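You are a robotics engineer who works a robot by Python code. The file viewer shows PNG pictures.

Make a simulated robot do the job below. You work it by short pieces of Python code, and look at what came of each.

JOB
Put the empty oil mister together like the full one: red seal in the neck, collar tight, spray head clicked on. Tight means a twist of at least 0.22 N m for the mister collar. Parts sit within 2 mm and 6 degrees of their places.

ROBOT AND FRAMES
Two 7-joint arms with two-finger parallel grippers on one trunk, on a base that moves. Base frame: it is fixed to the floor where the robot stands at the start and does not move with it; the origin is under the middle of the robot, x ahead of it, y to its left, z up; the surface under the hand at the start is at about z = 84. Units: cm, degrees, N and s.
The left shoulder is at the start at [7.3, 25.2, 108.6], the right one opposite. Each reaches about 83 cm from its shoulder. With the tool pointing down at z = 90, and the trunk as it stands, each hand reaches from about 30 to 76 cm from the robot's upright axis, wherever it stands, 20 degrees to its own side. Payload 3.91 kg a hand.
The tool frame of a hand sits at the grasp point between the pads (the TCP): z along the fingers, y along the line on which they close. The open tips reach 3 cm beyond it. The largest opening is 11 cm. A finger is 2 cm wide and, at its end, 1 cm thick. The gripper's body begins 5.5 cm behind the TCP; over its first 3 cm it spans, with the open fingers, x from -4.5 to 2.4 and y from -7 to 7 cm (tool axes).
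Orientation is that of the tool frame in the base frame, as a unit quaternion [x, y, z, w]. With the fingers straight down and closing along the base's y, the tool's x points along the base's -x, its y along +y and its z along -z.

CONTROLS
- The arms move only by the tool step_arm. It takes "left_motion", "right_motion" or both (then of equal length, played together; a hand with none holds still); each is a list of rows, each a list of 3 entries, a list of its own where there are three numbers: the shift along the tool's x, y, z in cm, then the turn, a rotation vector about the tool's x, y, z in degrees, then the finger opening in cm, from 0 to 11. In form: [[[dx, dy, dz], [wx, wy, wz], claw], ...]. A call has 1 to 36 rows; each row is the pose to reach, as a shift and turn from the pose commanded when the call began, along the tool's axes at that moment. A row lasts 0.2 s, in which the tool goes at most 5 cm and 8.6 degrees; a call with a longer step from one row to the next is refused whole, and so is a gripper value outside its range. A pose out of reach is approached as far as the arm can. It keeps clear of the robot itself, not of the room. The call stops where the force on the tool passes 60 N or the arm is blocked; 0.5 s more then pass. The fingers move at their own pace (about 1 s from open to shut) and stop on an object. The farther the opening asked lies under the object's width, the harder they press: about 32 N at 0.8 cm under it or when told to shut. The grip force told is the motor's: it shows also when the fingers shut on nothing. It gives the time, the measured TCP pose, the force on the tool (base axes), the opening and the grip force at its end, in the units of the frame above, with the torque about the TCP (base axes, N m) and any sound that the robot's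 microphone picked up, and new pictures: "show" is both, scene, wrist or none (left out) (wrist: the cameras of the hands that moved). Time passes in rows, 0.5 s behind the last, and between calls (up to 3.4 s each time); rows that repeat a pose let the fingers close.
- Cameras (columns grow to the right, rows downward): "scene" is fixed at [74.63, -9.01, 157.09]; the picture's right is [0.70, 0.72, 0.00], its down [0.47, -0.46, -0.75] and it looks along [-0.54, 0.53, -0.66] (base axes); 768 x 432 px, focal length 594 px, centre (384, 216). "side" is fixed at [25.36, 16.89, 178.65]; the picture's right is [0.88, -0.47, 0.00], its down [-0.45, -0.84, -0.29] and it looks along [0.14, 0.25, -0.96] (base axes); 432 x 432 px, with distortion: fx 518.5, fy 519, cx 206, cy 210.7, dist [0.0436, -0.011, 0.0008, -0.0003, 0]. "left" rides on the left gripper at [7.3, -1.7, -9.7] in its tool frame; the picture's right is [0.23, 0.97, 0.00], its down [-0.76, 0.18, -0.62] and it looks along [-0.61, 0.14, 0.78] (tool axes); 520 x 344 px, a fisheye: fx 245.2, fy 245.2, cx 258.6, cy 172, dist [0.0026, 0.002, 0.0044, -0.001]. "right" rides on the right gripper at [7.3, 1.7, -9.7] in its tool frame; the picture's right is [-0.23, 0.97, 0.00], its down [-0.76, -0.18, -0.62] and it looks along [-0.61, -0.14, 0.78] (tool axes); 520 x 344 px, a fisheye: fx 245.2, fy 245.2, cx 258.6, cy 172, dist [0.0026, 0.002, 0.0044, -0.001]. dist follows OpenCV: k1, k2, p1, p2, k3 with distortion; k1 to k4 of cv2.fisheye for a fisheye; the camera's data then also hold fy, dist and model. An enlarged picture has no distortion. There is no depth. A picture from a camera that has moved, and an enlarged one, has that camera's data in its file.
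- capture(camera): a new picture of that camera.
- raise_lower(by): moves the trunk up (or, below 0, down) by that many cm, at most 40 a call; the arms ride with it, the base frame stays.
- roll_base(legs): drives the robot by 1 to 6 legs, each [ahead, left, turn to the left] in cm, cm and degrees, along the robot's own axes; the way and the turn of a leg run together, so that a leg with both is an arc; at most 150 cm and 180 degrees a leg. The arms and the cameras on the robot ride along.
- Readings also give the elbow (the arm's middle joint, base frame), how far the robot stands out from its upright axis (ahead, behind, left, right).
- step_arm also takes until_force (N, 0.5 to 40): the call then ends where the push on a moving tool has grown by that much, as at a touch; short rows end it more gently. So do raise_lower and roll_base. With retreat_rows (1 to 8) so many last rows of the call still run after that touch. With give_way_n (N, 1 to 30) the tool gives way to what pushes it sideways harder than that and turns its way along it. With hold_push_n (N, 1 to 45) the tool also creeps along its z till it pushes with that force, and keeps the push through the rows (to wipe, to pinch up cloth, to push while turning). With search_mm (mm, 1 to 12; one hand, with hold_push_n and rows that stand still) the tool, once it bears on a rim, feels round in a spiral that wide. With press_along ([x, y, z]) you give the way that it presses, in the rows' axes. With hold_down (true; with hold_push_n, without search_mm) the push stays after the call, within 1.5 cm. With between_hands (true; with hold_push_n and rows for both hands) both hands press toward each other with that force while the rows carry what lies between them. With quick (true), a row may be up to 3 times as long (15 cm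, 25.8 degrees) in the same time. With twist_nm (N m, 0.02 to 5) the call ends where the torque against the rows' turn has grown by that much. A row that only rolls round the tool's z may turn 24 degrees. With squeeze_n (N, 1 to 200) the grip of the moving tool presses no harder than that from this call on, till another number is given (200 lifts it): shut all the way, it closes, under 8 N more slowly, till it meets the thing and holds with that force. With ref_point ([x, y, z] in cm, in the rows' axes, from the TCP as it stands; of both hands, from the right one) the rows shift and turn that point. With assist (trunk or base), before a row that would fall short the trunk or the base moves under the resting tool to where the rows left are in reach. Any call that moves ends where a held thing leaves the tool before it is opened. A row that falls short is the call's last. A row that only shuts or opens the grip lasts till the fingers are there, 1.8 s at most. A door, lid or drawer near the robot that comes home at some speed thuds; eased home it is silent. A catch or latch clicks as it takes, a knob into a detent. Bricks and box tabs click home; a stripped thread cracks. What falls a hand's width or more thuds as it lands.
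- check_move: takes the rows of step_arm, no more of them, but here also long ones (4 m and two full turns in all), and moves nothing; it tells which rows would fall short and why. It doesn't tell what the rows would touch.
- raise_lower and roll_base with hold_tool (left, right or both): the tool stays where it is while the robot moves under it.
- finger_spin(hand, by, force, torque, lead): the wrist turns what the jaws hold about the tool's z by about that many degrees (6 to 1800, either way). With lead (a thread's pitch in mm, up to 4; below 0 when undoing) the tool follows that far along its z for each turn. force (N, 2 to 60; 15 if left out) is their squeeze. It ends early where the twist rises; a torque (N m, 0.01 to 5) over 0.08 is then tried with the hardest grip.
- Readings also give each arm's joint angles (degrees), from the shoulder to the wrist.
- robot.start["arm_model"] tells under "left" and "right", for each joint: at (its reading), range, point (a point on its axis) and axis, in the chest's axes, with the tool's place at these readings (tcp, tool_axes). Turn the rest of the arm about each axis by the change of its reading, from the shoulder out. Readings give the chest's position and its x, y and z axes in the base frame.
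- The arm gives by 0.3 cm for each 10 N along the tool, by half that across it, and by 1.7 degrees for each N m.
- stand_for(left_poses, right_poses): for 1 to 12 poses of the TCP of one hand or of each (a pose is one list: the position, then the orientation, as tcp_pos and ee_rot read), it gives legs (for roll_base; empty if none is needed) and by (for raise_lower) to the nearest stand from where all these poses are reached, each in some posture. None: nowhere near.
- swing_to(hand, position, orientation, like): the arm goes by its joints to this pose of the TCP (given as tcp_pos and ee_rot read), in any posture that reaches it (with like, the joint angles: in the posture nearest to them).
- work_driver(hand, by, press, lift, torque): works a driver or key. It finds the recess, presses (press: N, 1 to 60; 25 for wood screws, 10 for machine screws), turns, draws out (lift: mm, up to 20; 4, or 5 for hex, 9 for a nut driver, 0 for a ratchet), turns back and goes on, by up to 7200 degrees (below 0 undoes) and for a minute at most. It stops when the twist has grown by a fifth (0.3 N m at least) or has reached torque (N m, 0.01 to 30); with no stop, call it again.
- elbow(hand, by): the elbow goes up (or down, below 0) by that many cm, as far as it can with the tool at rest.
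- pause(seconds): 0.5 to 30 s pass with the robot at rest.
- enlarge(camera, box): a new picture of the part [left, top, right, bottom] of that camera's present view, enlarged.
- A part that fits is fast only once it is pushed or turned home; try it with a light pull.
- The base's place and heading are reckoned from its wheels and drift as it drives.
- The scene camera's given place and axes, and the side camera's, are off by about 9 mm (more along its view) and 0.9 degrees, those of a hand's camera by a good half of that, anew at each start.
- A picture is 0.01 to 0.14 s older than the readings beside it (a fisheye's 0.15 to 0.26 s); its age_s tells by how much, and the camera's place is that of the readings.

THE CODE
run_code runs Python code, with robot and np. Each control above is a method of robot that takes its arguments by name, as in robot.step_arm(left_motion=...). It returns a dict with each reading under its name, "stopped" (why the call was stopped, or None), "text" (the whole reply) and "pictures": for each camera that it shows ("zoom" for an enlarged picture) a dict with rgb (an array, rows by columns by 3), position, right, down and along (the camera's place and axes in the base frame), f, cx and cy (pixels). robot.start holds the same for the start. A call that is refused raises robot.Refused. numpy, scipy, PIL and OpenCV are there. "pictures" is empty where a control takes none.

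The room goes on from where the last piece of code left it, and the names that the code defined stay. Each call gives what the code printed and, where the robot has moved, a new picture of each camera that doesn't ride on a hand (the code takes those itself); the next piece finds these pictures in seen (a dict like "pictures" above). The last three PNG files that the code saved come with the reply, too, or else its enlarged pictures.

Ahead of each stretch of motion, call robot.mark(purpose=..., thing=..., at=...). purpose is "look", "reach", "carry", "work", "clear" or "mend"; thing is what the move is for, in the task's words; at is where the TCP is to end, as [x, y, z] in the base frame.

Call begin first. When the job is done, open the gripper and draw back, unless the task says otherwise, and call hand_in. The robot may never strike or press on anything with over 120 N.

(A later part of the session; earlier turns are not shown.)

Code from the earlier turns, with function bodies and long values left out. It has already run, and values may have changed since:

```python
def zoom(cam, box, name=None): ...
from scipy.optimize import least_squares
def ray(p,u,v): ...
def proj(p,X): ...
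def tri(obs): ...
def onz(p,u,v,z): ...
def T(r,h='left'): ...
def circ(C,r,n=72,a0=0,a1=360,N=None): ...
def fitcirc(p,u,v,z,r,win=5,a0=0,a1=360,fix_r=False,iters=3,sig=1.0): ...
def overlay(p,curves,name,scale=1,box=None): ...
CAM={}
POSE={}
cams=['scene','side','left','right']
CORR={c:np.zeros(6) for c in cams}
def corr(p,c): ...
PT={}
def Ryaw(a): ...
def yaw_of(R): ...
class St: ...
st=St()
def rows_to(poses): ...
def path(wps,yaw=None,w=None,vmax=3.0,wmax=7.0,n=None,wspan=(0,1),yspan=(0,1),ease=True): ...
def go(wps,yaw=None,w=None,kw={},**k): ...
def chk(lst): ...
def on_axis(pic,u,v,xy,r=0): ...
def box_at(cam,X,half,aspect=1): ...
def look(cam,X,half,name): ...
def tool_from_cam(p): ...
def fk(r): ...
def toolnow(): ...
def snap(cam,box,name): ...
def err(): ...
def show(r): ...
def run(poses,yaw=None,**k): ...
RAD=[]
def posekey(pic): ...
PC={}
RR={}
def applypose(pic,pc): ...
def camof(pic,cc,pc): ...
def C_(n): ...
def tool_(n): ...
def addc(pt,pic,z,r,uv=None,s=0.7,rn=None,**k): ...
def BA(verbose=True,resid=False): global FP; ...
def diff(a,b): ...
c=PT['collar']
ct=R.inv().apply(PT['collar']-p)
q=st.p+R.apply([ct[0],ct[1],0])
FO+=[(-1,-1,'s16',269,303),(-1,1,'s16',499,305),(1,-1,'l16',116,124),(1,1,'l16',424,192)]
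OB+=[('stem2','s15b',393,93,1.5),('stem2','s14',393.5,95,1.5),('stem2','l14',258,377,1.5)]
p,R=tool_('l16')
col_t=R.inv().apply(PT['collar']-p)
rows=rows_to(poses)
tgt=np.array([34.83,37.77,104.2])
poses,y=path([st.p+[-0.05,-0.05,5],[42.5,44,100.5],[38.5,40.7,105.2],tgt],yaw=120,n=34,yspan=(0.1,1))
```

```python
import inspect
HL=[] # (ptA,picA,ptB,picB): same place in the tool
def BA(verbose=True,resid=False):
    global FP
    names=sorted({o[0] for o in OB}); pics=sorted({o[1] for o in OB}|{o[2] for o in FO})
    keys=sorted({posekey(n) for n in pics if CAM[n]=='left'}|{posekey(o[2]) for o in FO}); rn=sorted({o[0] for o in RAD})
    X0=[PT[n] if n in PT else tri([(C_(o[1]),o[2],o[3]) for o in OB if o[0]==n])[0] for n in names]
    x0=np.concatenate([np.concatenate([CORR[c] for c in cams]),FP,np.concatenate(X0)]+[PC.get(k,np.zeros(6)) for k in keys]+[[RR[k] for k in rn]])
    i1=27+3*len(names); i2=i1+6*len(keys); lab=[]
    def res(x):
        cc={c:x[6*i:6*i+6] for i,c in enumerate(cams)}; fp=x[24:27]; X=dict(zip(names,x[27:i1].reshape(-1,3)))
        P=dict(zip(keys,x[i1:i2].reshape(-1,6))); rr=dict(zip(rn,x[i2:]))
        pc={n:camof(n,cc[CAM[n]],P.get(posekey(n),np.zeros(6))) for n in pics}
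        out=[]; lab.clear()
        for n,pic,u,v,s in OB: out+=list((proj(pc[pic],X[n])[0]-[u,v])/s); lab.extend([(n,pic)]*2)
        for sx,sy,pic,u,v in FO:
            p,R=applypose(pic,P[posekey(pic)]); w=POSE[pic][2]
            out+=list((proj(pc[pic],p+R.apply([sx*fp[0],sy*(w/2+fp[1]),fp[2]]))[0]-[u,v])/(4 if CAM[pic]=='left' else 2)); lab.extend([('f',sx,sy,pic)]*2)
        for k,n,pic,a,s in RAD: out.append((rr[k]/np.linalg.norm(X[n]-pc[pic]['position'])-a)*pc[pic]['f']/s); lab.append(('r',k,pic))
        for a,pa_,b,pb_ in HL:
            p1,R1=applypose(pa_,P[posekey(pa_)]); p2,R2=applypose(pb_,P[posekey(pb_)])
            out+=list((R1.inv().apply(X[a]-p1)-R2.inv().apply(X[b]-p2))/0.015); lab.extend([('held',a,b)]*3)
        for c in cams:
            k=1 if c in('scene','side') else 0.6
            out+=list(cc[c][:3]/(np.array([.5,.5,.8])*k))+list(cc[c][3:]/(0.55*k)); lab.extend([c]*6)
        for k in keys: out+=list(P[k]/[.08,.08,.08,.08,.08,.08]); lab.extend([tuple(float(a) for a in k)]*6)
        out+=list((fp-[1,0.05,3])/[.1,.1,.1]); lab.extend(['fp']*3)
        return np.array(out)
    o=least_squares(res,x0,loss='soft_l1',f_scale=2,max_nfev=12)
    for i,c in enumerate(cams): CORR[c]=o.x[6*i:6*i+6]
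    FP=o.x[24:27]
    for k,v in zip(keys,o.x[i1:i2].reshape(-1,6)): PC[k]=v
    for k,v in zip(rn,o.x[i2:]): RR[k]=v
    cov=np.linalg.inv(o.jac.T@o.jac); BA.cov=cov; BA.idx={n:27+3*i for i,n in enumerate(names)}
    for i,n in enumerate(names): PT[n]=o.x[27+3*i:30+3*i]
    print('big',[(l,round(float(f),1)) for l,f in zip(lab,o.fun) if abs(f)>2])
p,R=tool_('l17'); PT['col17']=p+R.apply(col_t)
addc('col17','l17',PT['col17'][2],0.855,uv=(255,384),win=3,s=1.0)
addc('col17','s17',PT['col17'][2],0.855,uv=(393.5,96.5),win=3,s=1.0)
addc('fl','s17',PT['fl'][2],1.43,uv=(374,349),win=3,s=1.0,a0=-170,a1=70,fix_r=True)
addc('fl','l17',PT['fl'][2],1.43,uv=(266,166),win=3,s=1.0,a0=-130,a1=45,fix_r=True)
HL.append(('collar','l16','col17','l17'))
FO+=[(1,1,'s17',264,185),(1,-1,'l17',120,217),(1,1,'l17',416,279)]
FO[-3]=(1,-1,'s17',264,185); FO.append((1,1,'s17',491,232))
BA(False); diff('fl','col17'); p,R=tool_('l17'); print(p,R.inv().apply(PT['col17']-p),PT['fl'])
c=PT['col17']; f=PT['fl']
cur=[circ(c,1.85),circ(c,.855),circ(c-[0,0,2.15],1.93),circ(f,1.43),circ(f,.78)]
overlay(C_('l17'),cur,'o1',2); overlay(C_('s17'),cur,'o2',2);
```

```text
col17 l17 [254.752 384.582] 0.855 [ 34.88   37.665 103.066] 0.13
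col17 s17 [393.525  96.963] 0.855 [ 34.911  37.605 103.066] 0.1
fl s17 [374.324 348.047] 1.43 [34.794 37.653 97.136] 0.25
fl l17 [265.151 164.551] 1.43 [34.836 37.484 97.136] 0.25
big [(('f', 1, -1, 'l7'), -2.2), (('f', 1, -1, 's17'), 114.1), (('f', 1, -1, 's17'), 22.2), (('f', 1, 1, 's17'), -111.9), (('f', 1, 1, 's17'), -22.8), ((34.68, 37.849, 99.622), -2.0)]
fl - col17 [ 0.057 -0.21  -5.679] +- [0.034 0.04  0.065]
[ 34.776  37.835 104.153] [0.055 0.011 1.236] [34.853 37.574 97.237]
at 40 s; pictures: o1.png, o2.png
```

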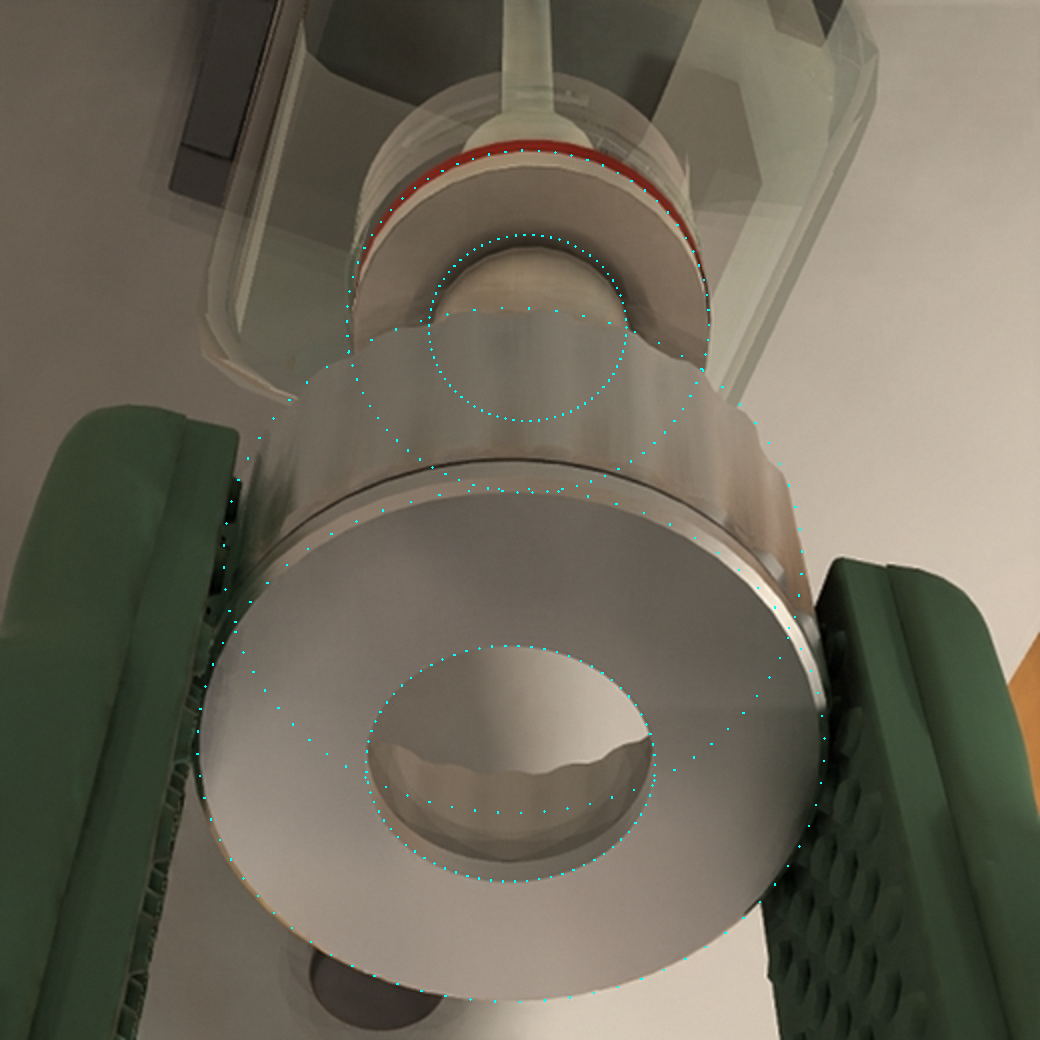

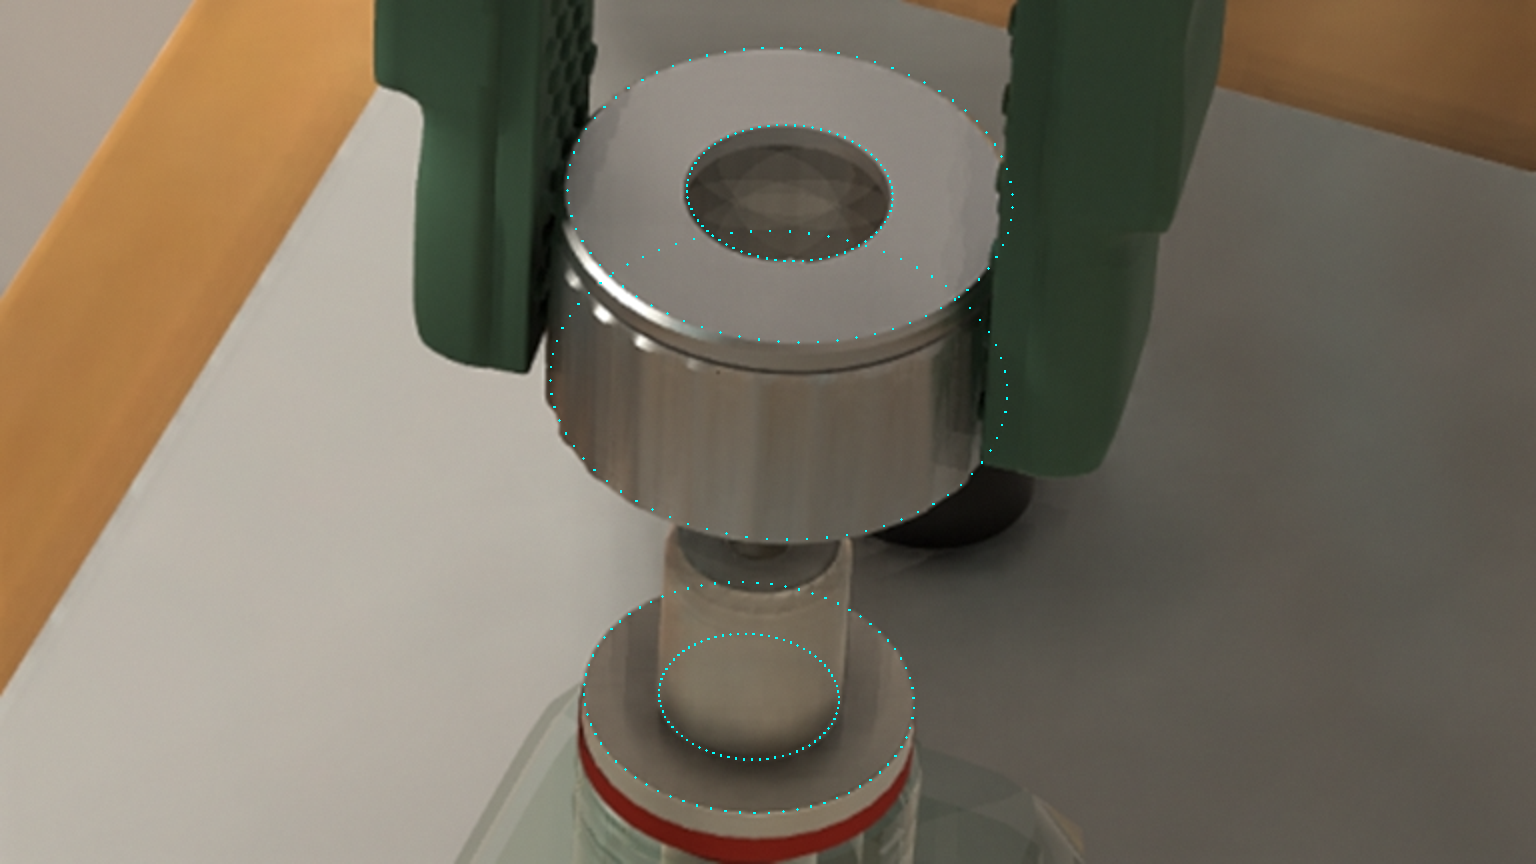

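```python
FO[:]=[f for f in FO if f[2]!='s17']+[(1,1,'s17',264,185.5),(1,-1,'s17',491,232)]
addc('fl','l17',PT['fl'][2],1.43,uv=(265.2,171.5),win=2,s=1.0,a0=-110,a1=20,fix_r=True)
BA(False); d=diff('fl','col17'); diff('stem2','col17'); p,R=tool_('l17'); print(p,R.inv().apply(PT['col17']-p),PT['fl'])
c=PT['col17']; f=PT['fl']
cur=[circ(c,1.85),circ(c,.855),circ(c-[0,0,2.15],1.93),circ(f,1.43),circ(f,.79),circ(f-[0,0,.3],1.43)]
overlay(C_('l17'),cur,'o1',2);
```

```text
fl l17 [265.396 172.156] 1.43 [34.755 37.641 97.237] 0.24
big [(('fl', 'l17'), -2.5), (('f', 1, -1, 'l7'), -2.2), ((34.68, 37.849, 99.622), -2.1)]
fl - col17 [-0.054 -0.077 -5.821] +- [0.032 0.038 0.058]
stem2 - col17 [-0.052 -0.067 -3.051] +- [0.037 0.042 0.056]
[ 34.844  37.745 104.228] [0.054 0.009 1.23 ] [34.811 37.62  97.177]
at 40 s; pictures: o1.png
```

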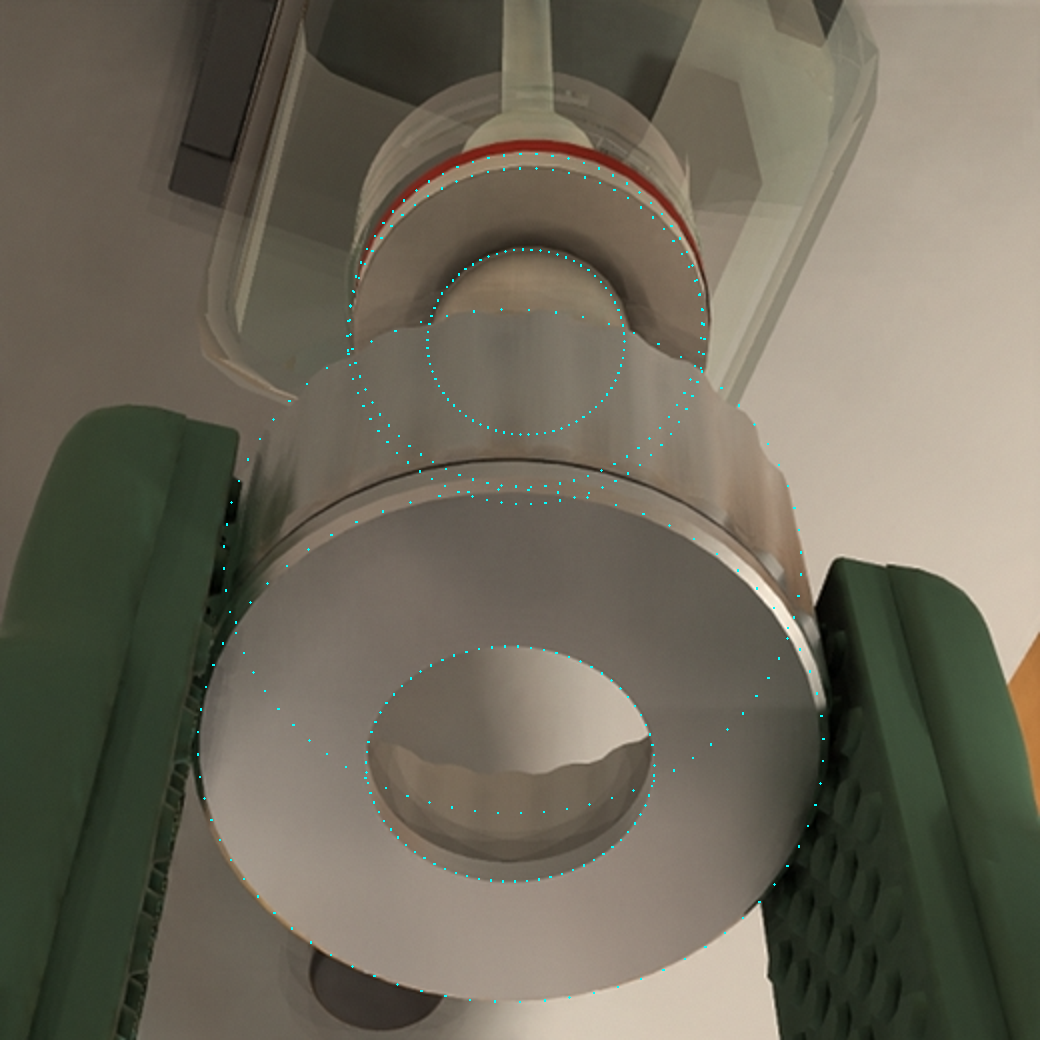

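```python
r=go([st.p+[-0.06,-0.08,-1.2],st.p+[-0.06,-0.08,-3.35]],vmax=1.3)
look('left',[34.8,37.65,98.5],55,'l18')
look('scene',[34.8,37.65,98.2],22,'s18');
```

```text
t 40.9 tool [ 34.808  37.599 100.883] cmd [ 34.77  37.69 100.85] read [34.63, 37.55, 100.73] yaw 120.10 z [ 0.003  0.002 -1.   ] 
  F [-0.7, 0.4, -0.6] M [-0.01, -0.05, 0.0] w 3.72 g 25.2 stopped None
  joints [34.8, 132.5, -3.1, 131.3, 125.5, -65.1, 150.5] elbow [8.88, 50.03, 131.27]
  > left joints allow a turn about the tool's z of: [340.0, -30.0]
at 41 s; pictures: scene, side, l18.png, s18.png
```

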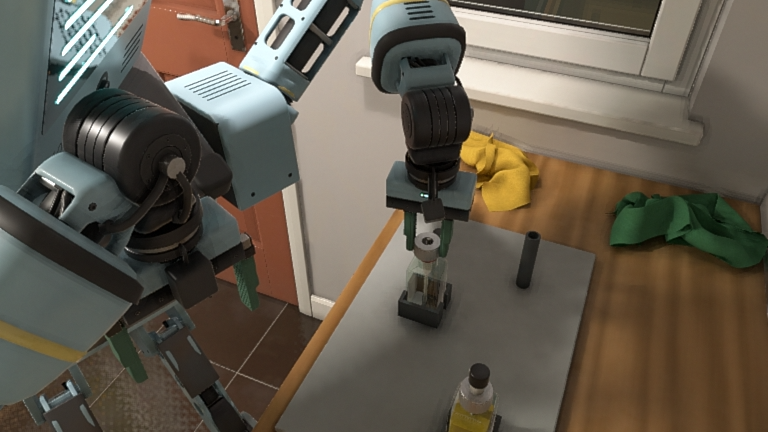

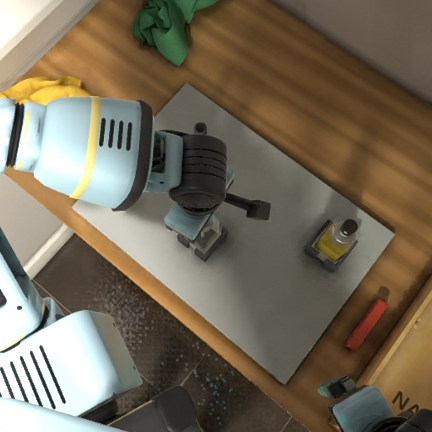

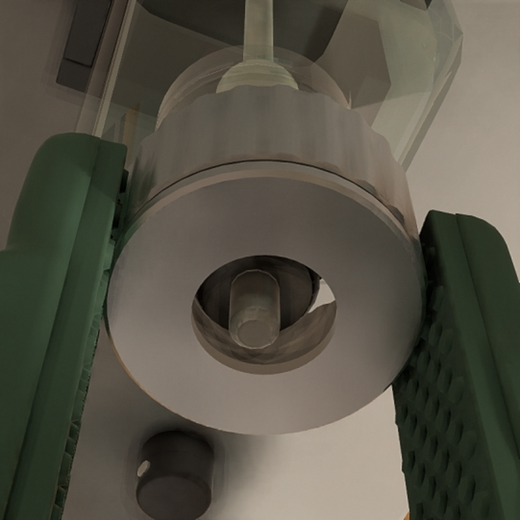

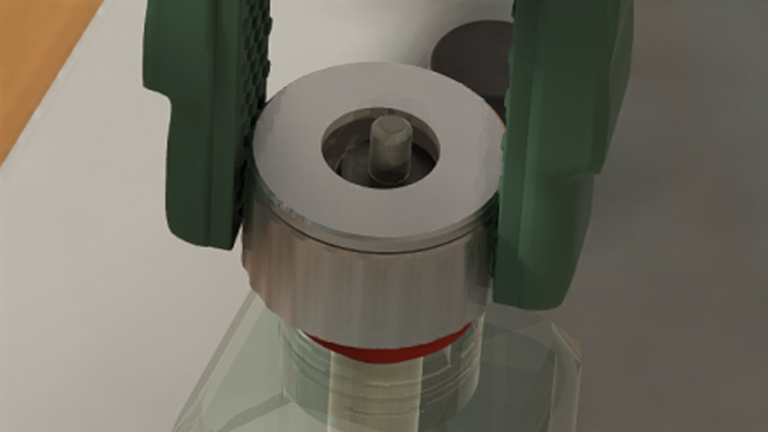

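```python
p,R=tool_('l18'); PT['col18']=p+R.apply(col_t)
addc('col18','l18',PT['col18'][2],0.855,uv=(264.5,317),win=3,s=1.0)
addc('col18','s18',PT['col18'][2],0.855,uv=(380.5,148),win=3,s=1.0)
OB+=[('stem2','l18',253.5,333,1.5),('stem2','s18',391.5,124.5,1.2)]
HL.append(('collar','l16','col18','l18'))
FO+=[(1,1,'s18',232,249),(1,-1,'s18',493,301),(1,-1,'l18',127,146),(1,1,'l18',429,210)]
BA(False); d=diff('stem2','col18'); diff('fl','col18'); p,R=tool_('l18'); print(p,R.inv().apply(PT['col18']-p),PT['stem2'])
c=PT['col18']; f=PT['stem2']
cur=[circ(c,1.85),circ(c,.855),circ(f,.18),circ(f-[0,0,.9],.3),circ(f-[0,0,.9],.68)]
overlay(C_('l18'),cur,'o1',2); overlay(C_('s18'),cur,'o2',2);
```

```text
col18 l18 [264.291 317.398] 0.853 [34.84  37.549 99.664] 0.2
col18 s18 [380.657 147.839] 0.856 [34.826 37.418 99.664] 0.19
big [(('fl', 'l17'), -2.5), (('stem2', 'l18'), 2.0), (('f', 1, -1, 'l7'), -2.2), ((34.68, 37.849, 99.622), -2.0), ((34.691, 37.537, 103.4), 2.1), ((34.809, 37.572, 111.799), 2.0)]
stem2 - col18 [0.138 0.038 0.47 ] +- [0.05  0.056 0.077]
fl - col18 [ 0.127  0.035 -2.298] +- [0.05  0.057 0.077]
[ 34.704  37.59  100.781] [0.048 0.004 1.241] [ 34.866  37.586 100.01 ]
at 41 s; pictures: o1.png, o2.png
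```

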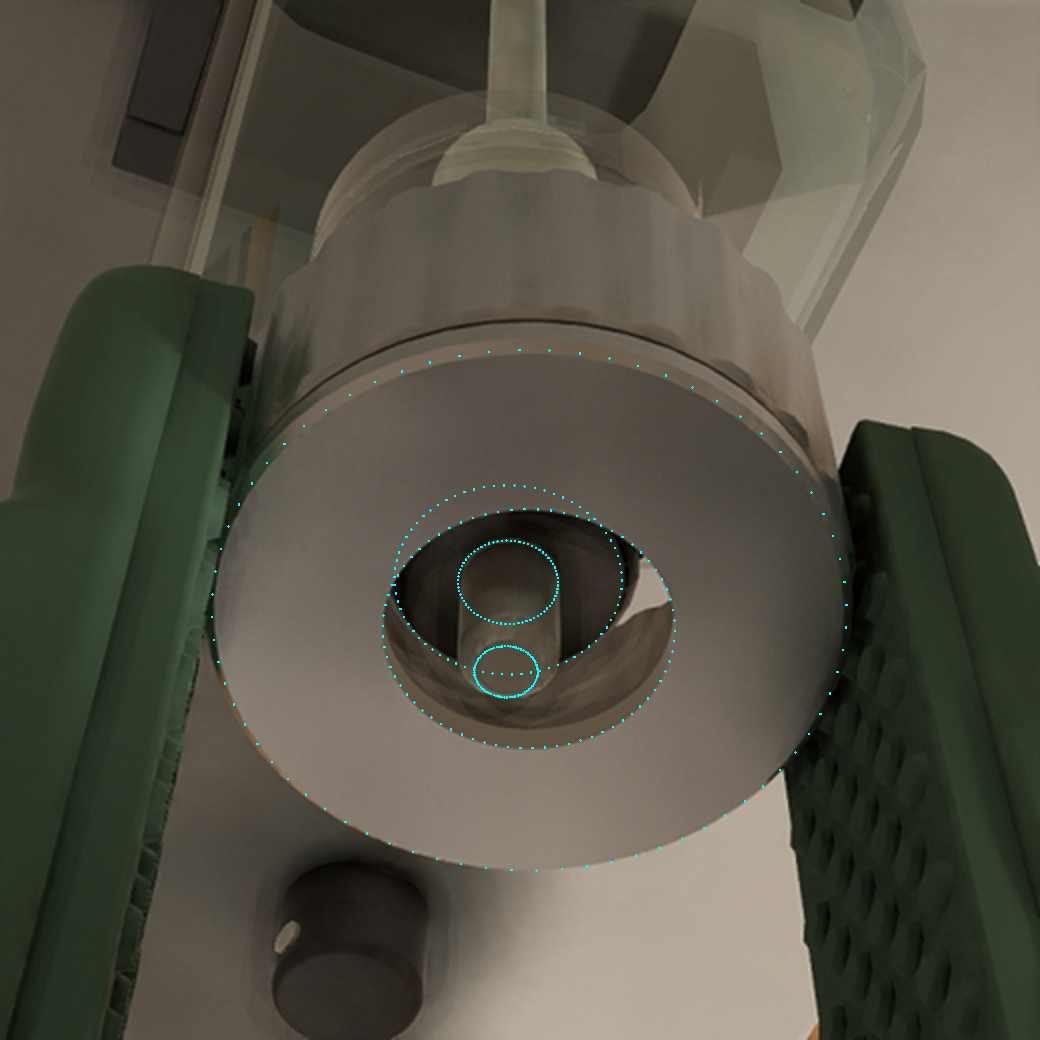

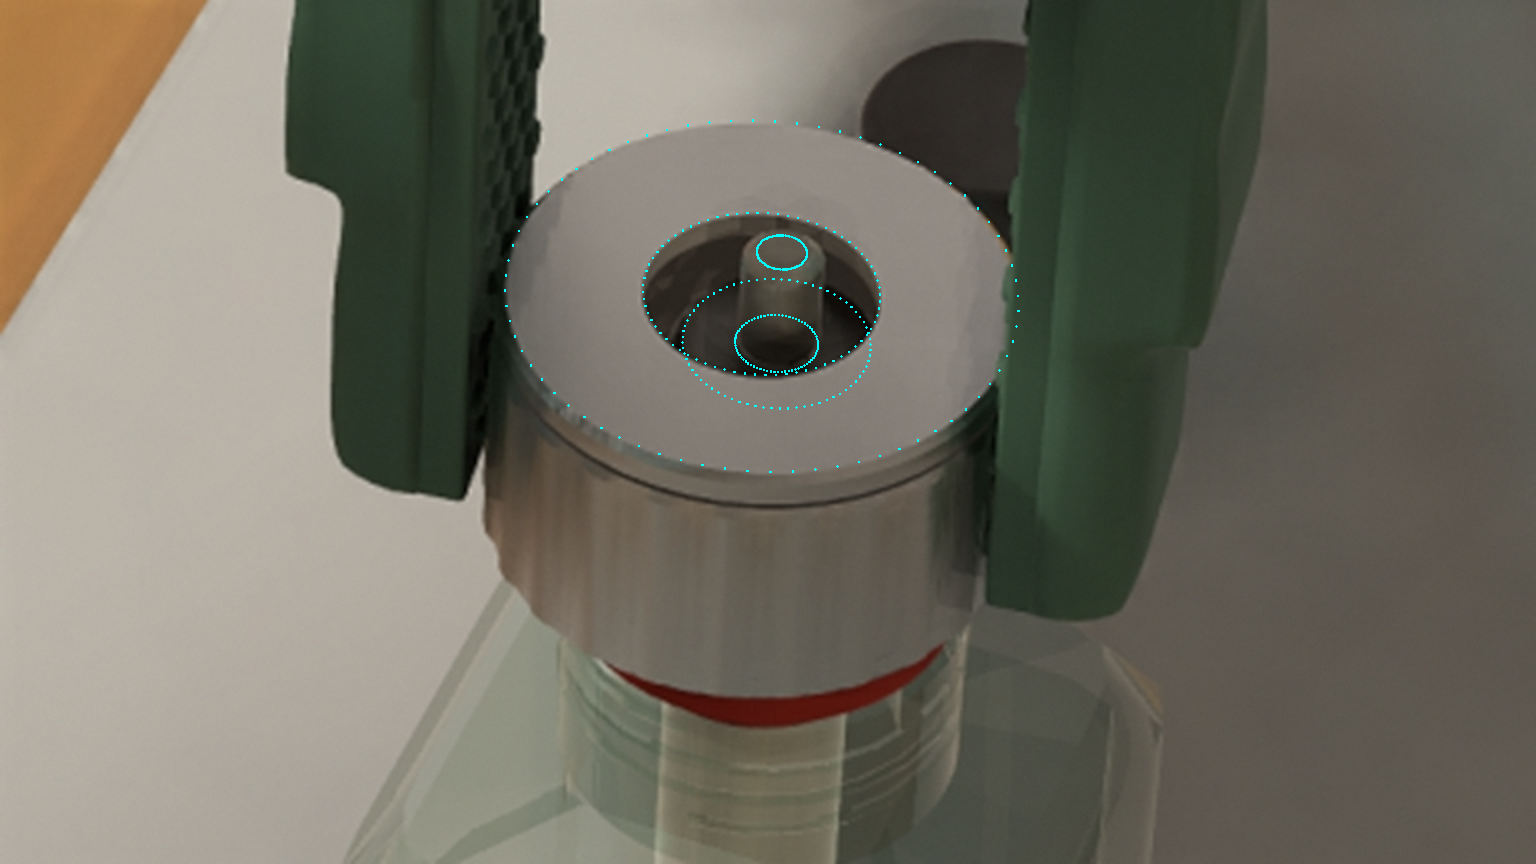

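```python
q=st.p+[0.10,0.08,0]; cmdR=st.R; z0=st.p[2]
poses=[(q-[0,0,dz],st.R,0.0) for dz in (0.08,0.25,0.45,0.7,0.95,1.2,1.4,1.6,1.8,2.0,2.15,2.3)]
r=run(poses,until_force=4)
look('left',[34.8,37.65,97.5],55,'l19')
look('scene',[34.8,37.65,97.5],22,'s19');
```

```text
t 42.9 tool [34.84  37.742 99.694] cmd [34.84  37.742 99.694] read [34.68, 37.71, 99.61] yaw 120.05 z [-0.  0. -1.] 
  F [0.3, 0.3, 0.5] M [0.01, -0.01, 0.03] w 3.72 g 25.7 stopped stopped in row 8 (left hand): the force on the tool changed by as much as was asked; the commanded pose now lies on the row's line, as far along as the tool got
  joints [33.5, 132.1, -3.8, 131.9, 123.7, -63.3, 151.3] elbow [9.38, 50.1, 130.7]
  > left joints allow a turn about the tool's z of: [340.0, -30.0]
  > stopped in row 8 (left hand): the force on the tool changed by as much as was asked; the commanded pose now lies on the row's line, as far along as the tool got
at 43 s; pictures: scene, side, l19.png, s19.png
```

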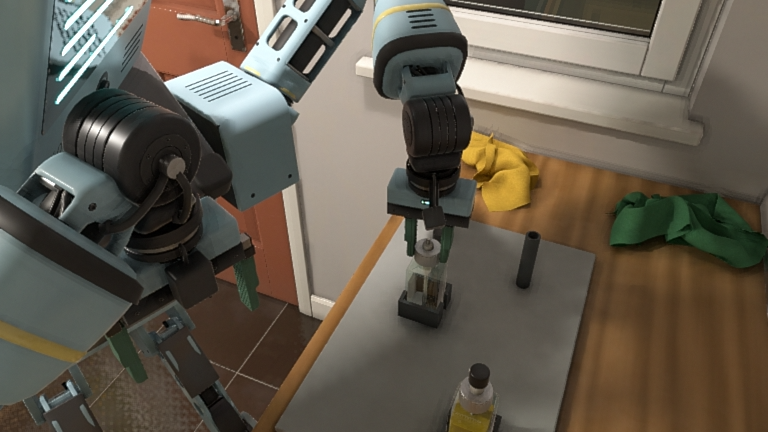

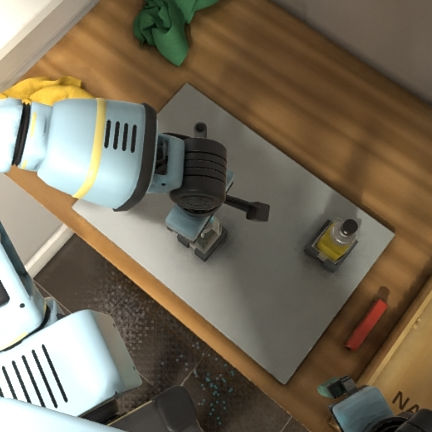

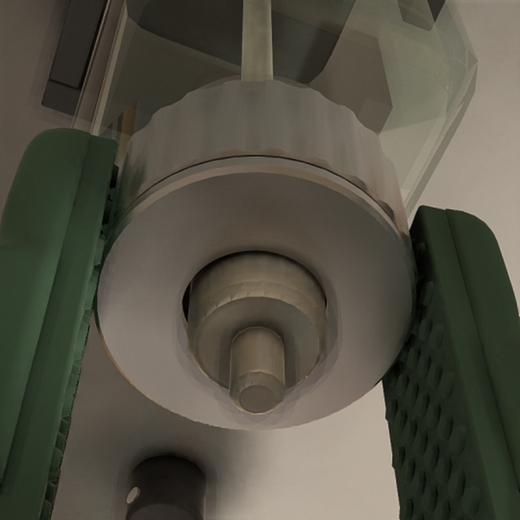

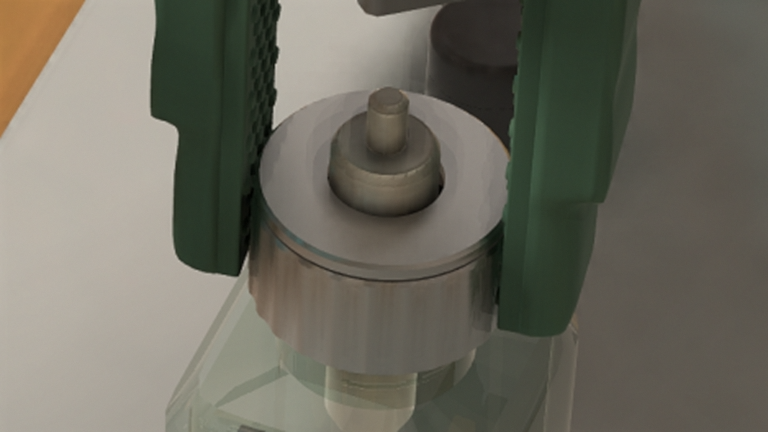

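```python
p,R=tool_('l19'); PT['col19']=p+R.apply(col_t)
addc('col19','l19',PT['col19'][2],1.85,uv=(256,311),win=3,s=1.0,a0=-130,a1=40,fix_r=True)
addc('col19','s19',PT['col19'][2],1.85,uv=(386,176),win=3,s=1.0,fix_r=True)
c=onz(C_('s19'),*[o for o in OB if o[0]=='col19' and o[1]=='s19'][0][2:4],PT['col19'][2])
print('stem s19',onz(C_('s19'),388.5,95,99.93),'s18',onz(C_('s18'),391.5,124.5,99.93),'s15b',onz(C_('s15b'),393,93,99.93))
OB+=[('stem19','l19',257.5,396,1.5),('stem19','s19',388.5,95,1.2)]
HL.append(('collar','l16','col19','l19'))
FO+=[(1,1,'s19',237,275),(1,-1,'s19',498,328),(1,-1,'l19',118,140),(1,1,'l19',420,206)]
BA(False); diff('stem19','col19'); diff('stem2','col19'); diff('neckb','col19'); print(PT['col19'])
c=PT['col19']; f=PT['stem2']; b=PT['neckb']
cur=[circ(c,1.85),circ(c,.855),circ(c-[0,0,2.15],1.93),circ(f,.18),circ(b,1.47)]
overlay(C_('l19'),cur,'o1',2); overlay(C_('s19'),cur,'o2',2);
```

```text
col19 l19 [256.419 313.423] 1.85 [34.844 37.684 98.474] 0.6
col19 s19 [386.278 175.539] 1.85 [34.886 37.561 98.474] 0.26
stem s19 [34.757 37.655 99.93 ] s18 [34.788 37.685 99.93 ] s15b [34.796 37.673 99.93 ]
big [(('fl', 'l17'), -2.4), (('stem2', 'l18'), 2.0), (('f', 1, -1, 'l7'), -2.2), ((34.691, 37.537, 103.4), 2.2), ((34.809, 37.572, 111.799), 2.1)]
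stem19 - col19 [ 0.149 -0.202  1.821] +- [0.1   0.11  0.159]
stem2 - col19 [ 0.036 -0.025  1.597] +- [0.056 0.064 0.081]
neckb - col19 [-0.039  0.057 -3.421] +- [0.048 0.055 0.071]
[34.833 37.617 98.416]
at 43 s; pictures: o1.png, o2.png
```

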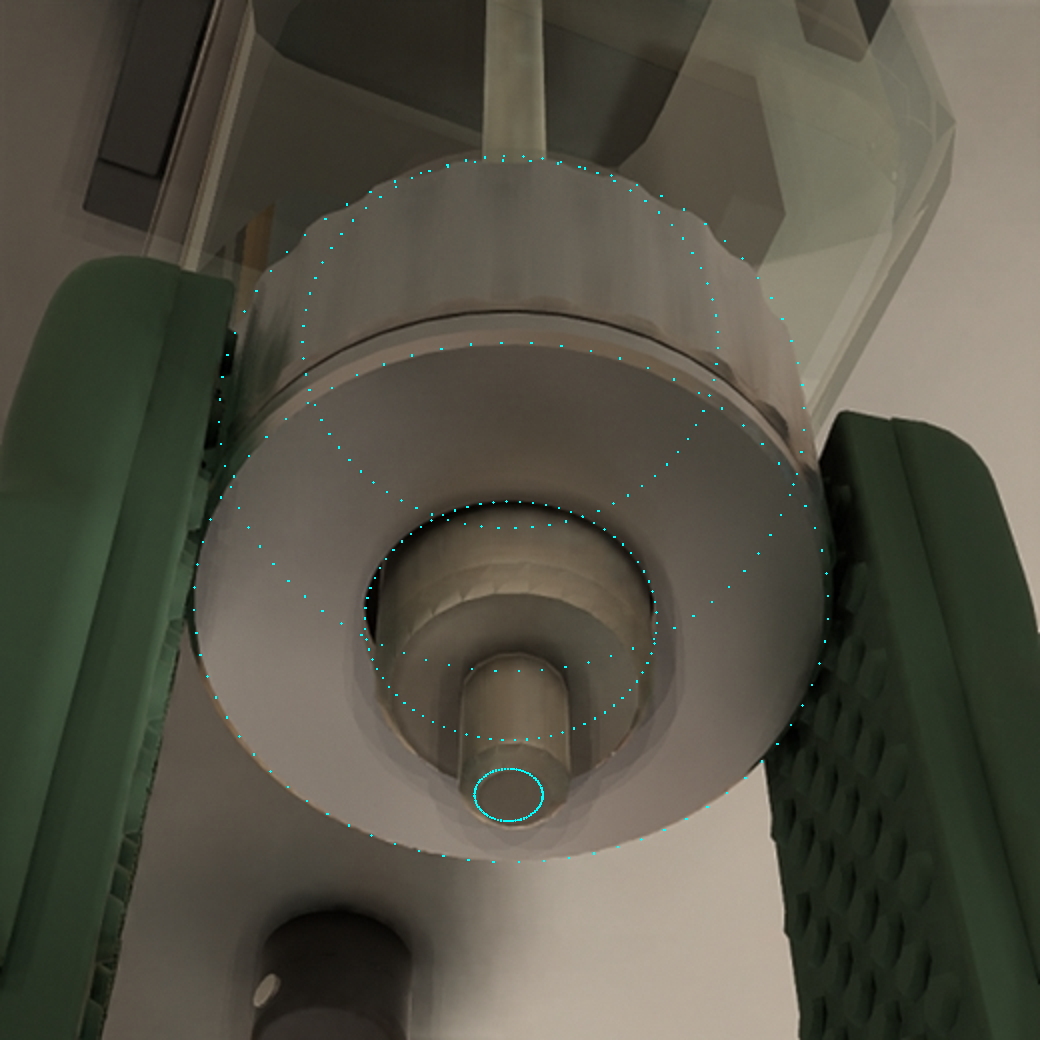

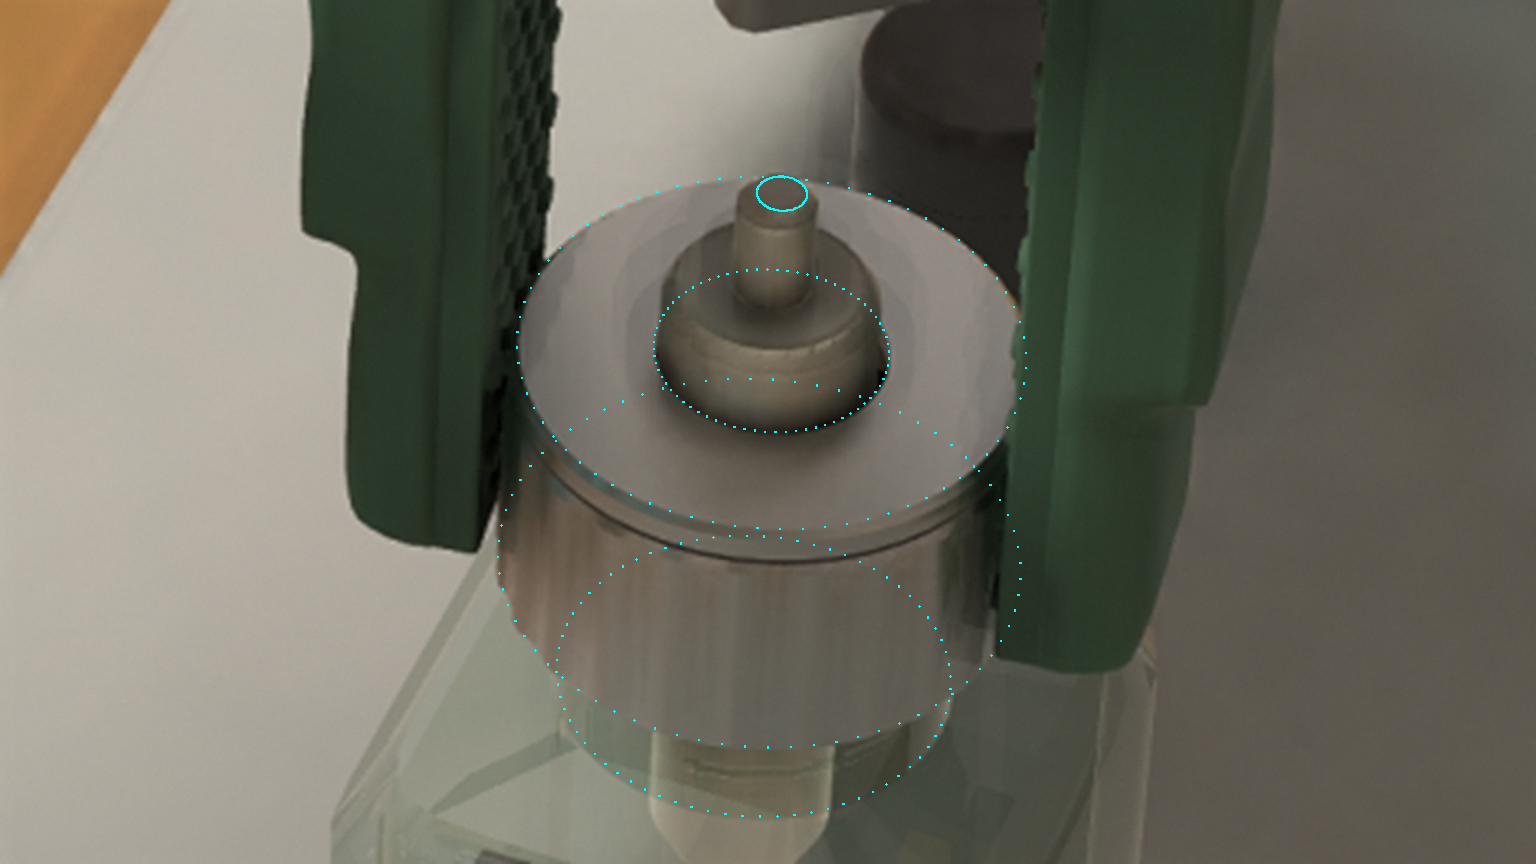

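```python
robot.mark(purpose='work',thing='collar',at=[34.8,37.65,98.7])
def roll(angles,w=0.0,**k):
    y0=st.yaw
    r=robot.step_arm(left_motion=[[[0,0,0],[0,0,float(a)],w] for a in angles],**k)
    st.r=r; st.w=w; st.p,st.R=toolnow(); y=yaw_of(st.R); ref=y0-angles[-1]/2
    st.yaw=ref+((y-ref+180)%360-180); show(r); print('turned',y0-st.yaw); return r
ang=np.cumsum([0,0,3,6,9]+[12]*9+[9,5])
r=roll(ang,hold_push_n=5,twist_nm=0.12)
look('left',[34.8,37.65,97.5],55,'l20')
look('scene',[34.8,37.65,97.5],22,'s20');
```

```text
t 46.5 tool [34.86  37.533 99.638] cmd [34.86  37.533 99.638] read [34.72, 37.5, 99.54] yaw -20.10 z [ 0.001  0.001 -1.   ] 
  F [-0.3, -0.2, 5.3] M [0.01, 0.07, 0.04] w 3.72 g 24.5 stopped None
  joints [29.8, 109.0, 11.8, 131.8, 111.2, -85.1, 23.0] elbow [10.54, 56.67, 120.05]
  > left joints allow a turn about the tool's z of: [200.0, -170.0]
turned 140.15165402379748
at 46 s; pictures: scene, side, l20.png, s20.png
```

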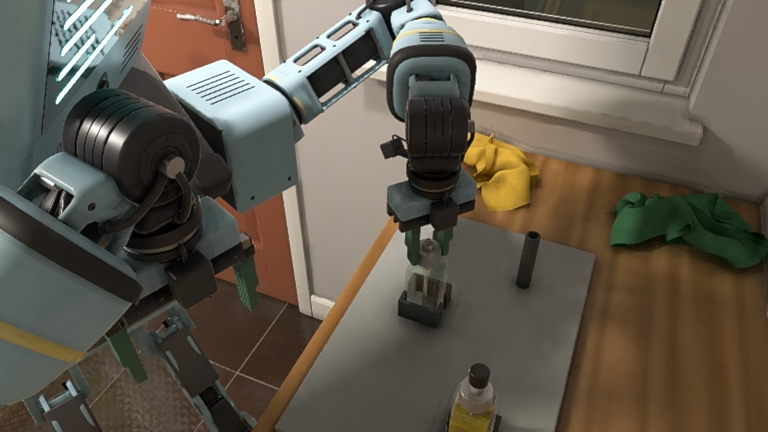

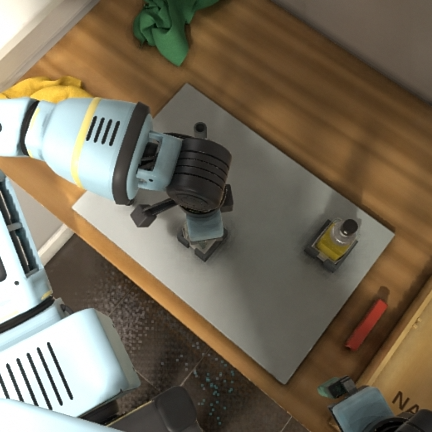

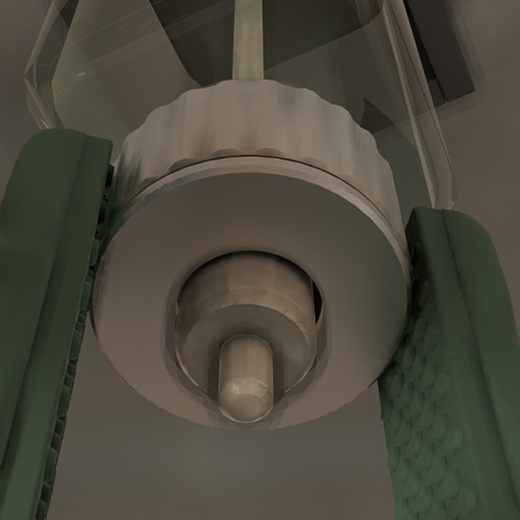

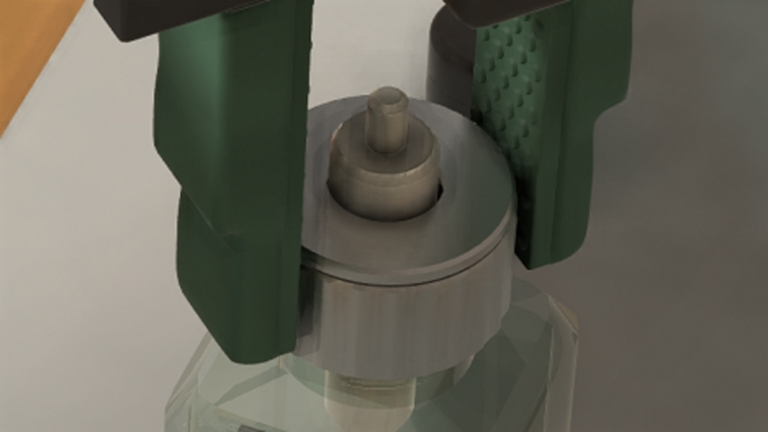

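```python
def colz(pic,uv):
    uv,rr,C,e=fitcirc(C_(pic),uv[0],uv[1],98.0,0.855,win=4,a0=-120,a1=20,fix_r=True)
    o,d=ray(C_(pic),*uv); X=on_axis(pic,uv[0],uv[1],[34.8,37.65]); print(pic,uv,'on axis',X,round(e,2)); return X
colz('s19',(386,175)); colz('s20',(385,180))
ang=np.cumsum([5,9]+[12]*13+[9,6,3])
r=roll(ang,hold_push_n=5,twist_nm=0.12)
look('left',[34.8,37.65,97.5],55,'l21')
look('scene',[34.8,37.65,97.5],22,'s21');
```

```text
s19 [386.049 176.817] on axis [34.807 37.656 98.338] 0.18
s20 [385.328 181.614] on axis [34.802 37.652 98.241] 0.22
t 50.4 tool [34.752 37.628 99.376] cmd [34.752 37.628 99.376] read [34.73, 37.45, 99.33] yaw 151.82 z [-0.001  0.004 -1.   ] 
  F [-1.9, 1.4, 5.6] M [-0.04, 0.07, 0.03] w 3.72 g 25.0 stopped None
  joints [19.6, 101.3, 25.8, 132.0, 107.8, -93.3, -162.0] elbow [11.47, 57.61, 115.53]
  > left joints allow a turn about the tool's z of: [10.0, -360.0]
turned 188.07904564636738
at 50 s; pictures: scene, side, l21.png, s21.png
```

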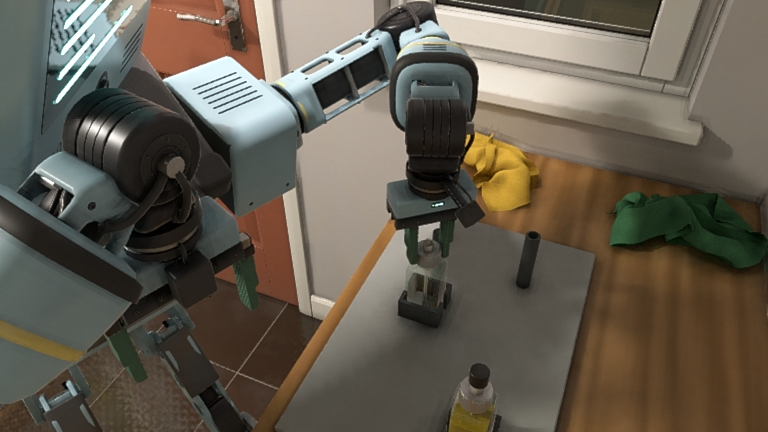

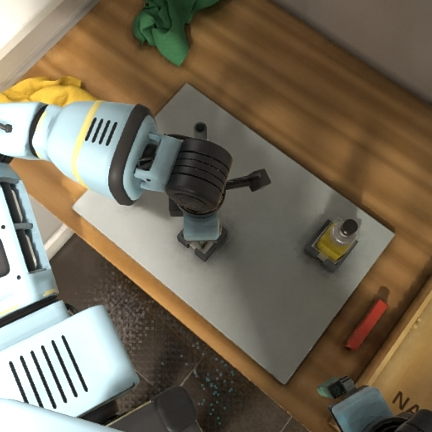

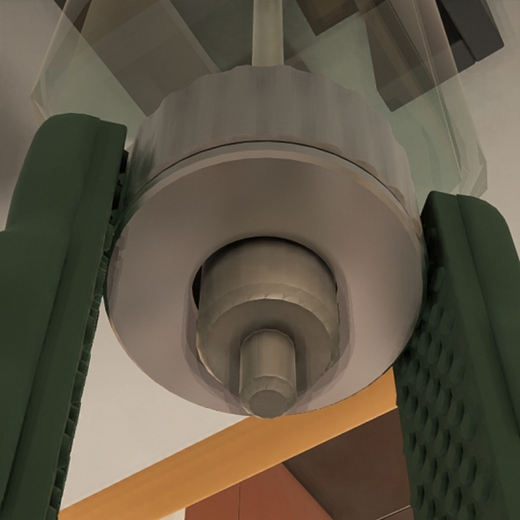

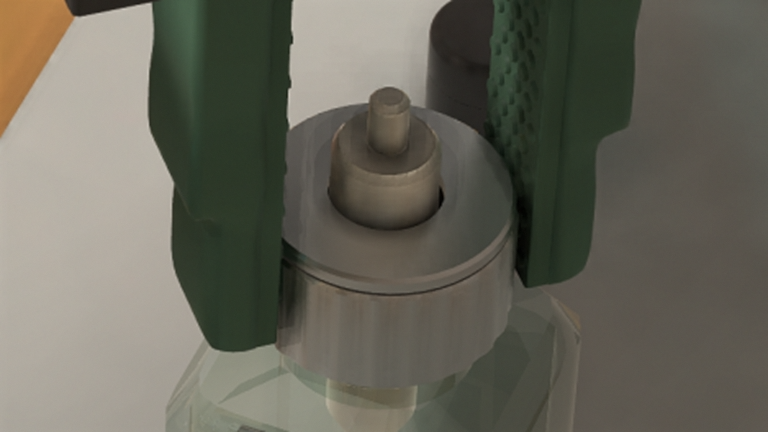

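```python
colz('s21',(386,190))
def regrip(back,up=0.15,shift=(0,0)):
    sh=st.R.inv().apply([shift[0],shift[1],up]); sh=[float(v) for v in sh]
    n=int(np.ceil(back/21))+2
    wts=np.ones(n); wts[0]=.35; wts[1]=.7; wts[-1]=.35; wts[-2]=.7; a=np.cumsum(wts)/wts.sum()*back
    assert np.diff(np.r_[0,a]).max()<24, np.diff(a).max()
    rows=[[sh,[0,0,0],5.0],[sh,[0,0,0],5.0]]+[[sh,[0,0,-float(x)],5.0] for x in a]
    y0=st.yaw
    r=robot.step_arm(left_motion=rows); st.r=r; st.w=5.0; st.p,st.R=toolnow(); y=yaw_of(st.R); ref=y0+back
    st.yaw=ref+((y-ref+180)%360-180); show(r); return r
r=regrip(328,shift=(0.03,0.05))
look('left',[34.8,37.65,97.5],55,'l22')
look('scene',[34.8,37.65,97.5],22,'s22');
```

```text
s21 [386.244 189.98 ] on axis [34.818 37.665 98.073] 0.19
t 54.7 tool [34.929 37.621 99.34 ] cmd [34.929 37.621 99.34 ] read [34.66, 37.62, 99.29] yaw 120.32 z [-0.003  0.001 -1.   ] 
  F [-1.1, -0.8, 0.0] M [0.03, -0.03, 0.0] w 5.01 g 0.1 stopped None
  joints [32.3, 134.3, -4.8, 131.9, 124.8, -60.8, 150.3] elbow [9.85, 49.28, 131.75]
  > left joints allow a turn about the tool's z of: [340.0, -30.0]
at 55 s; pictures: scene, side, l22.png, s22.png
```

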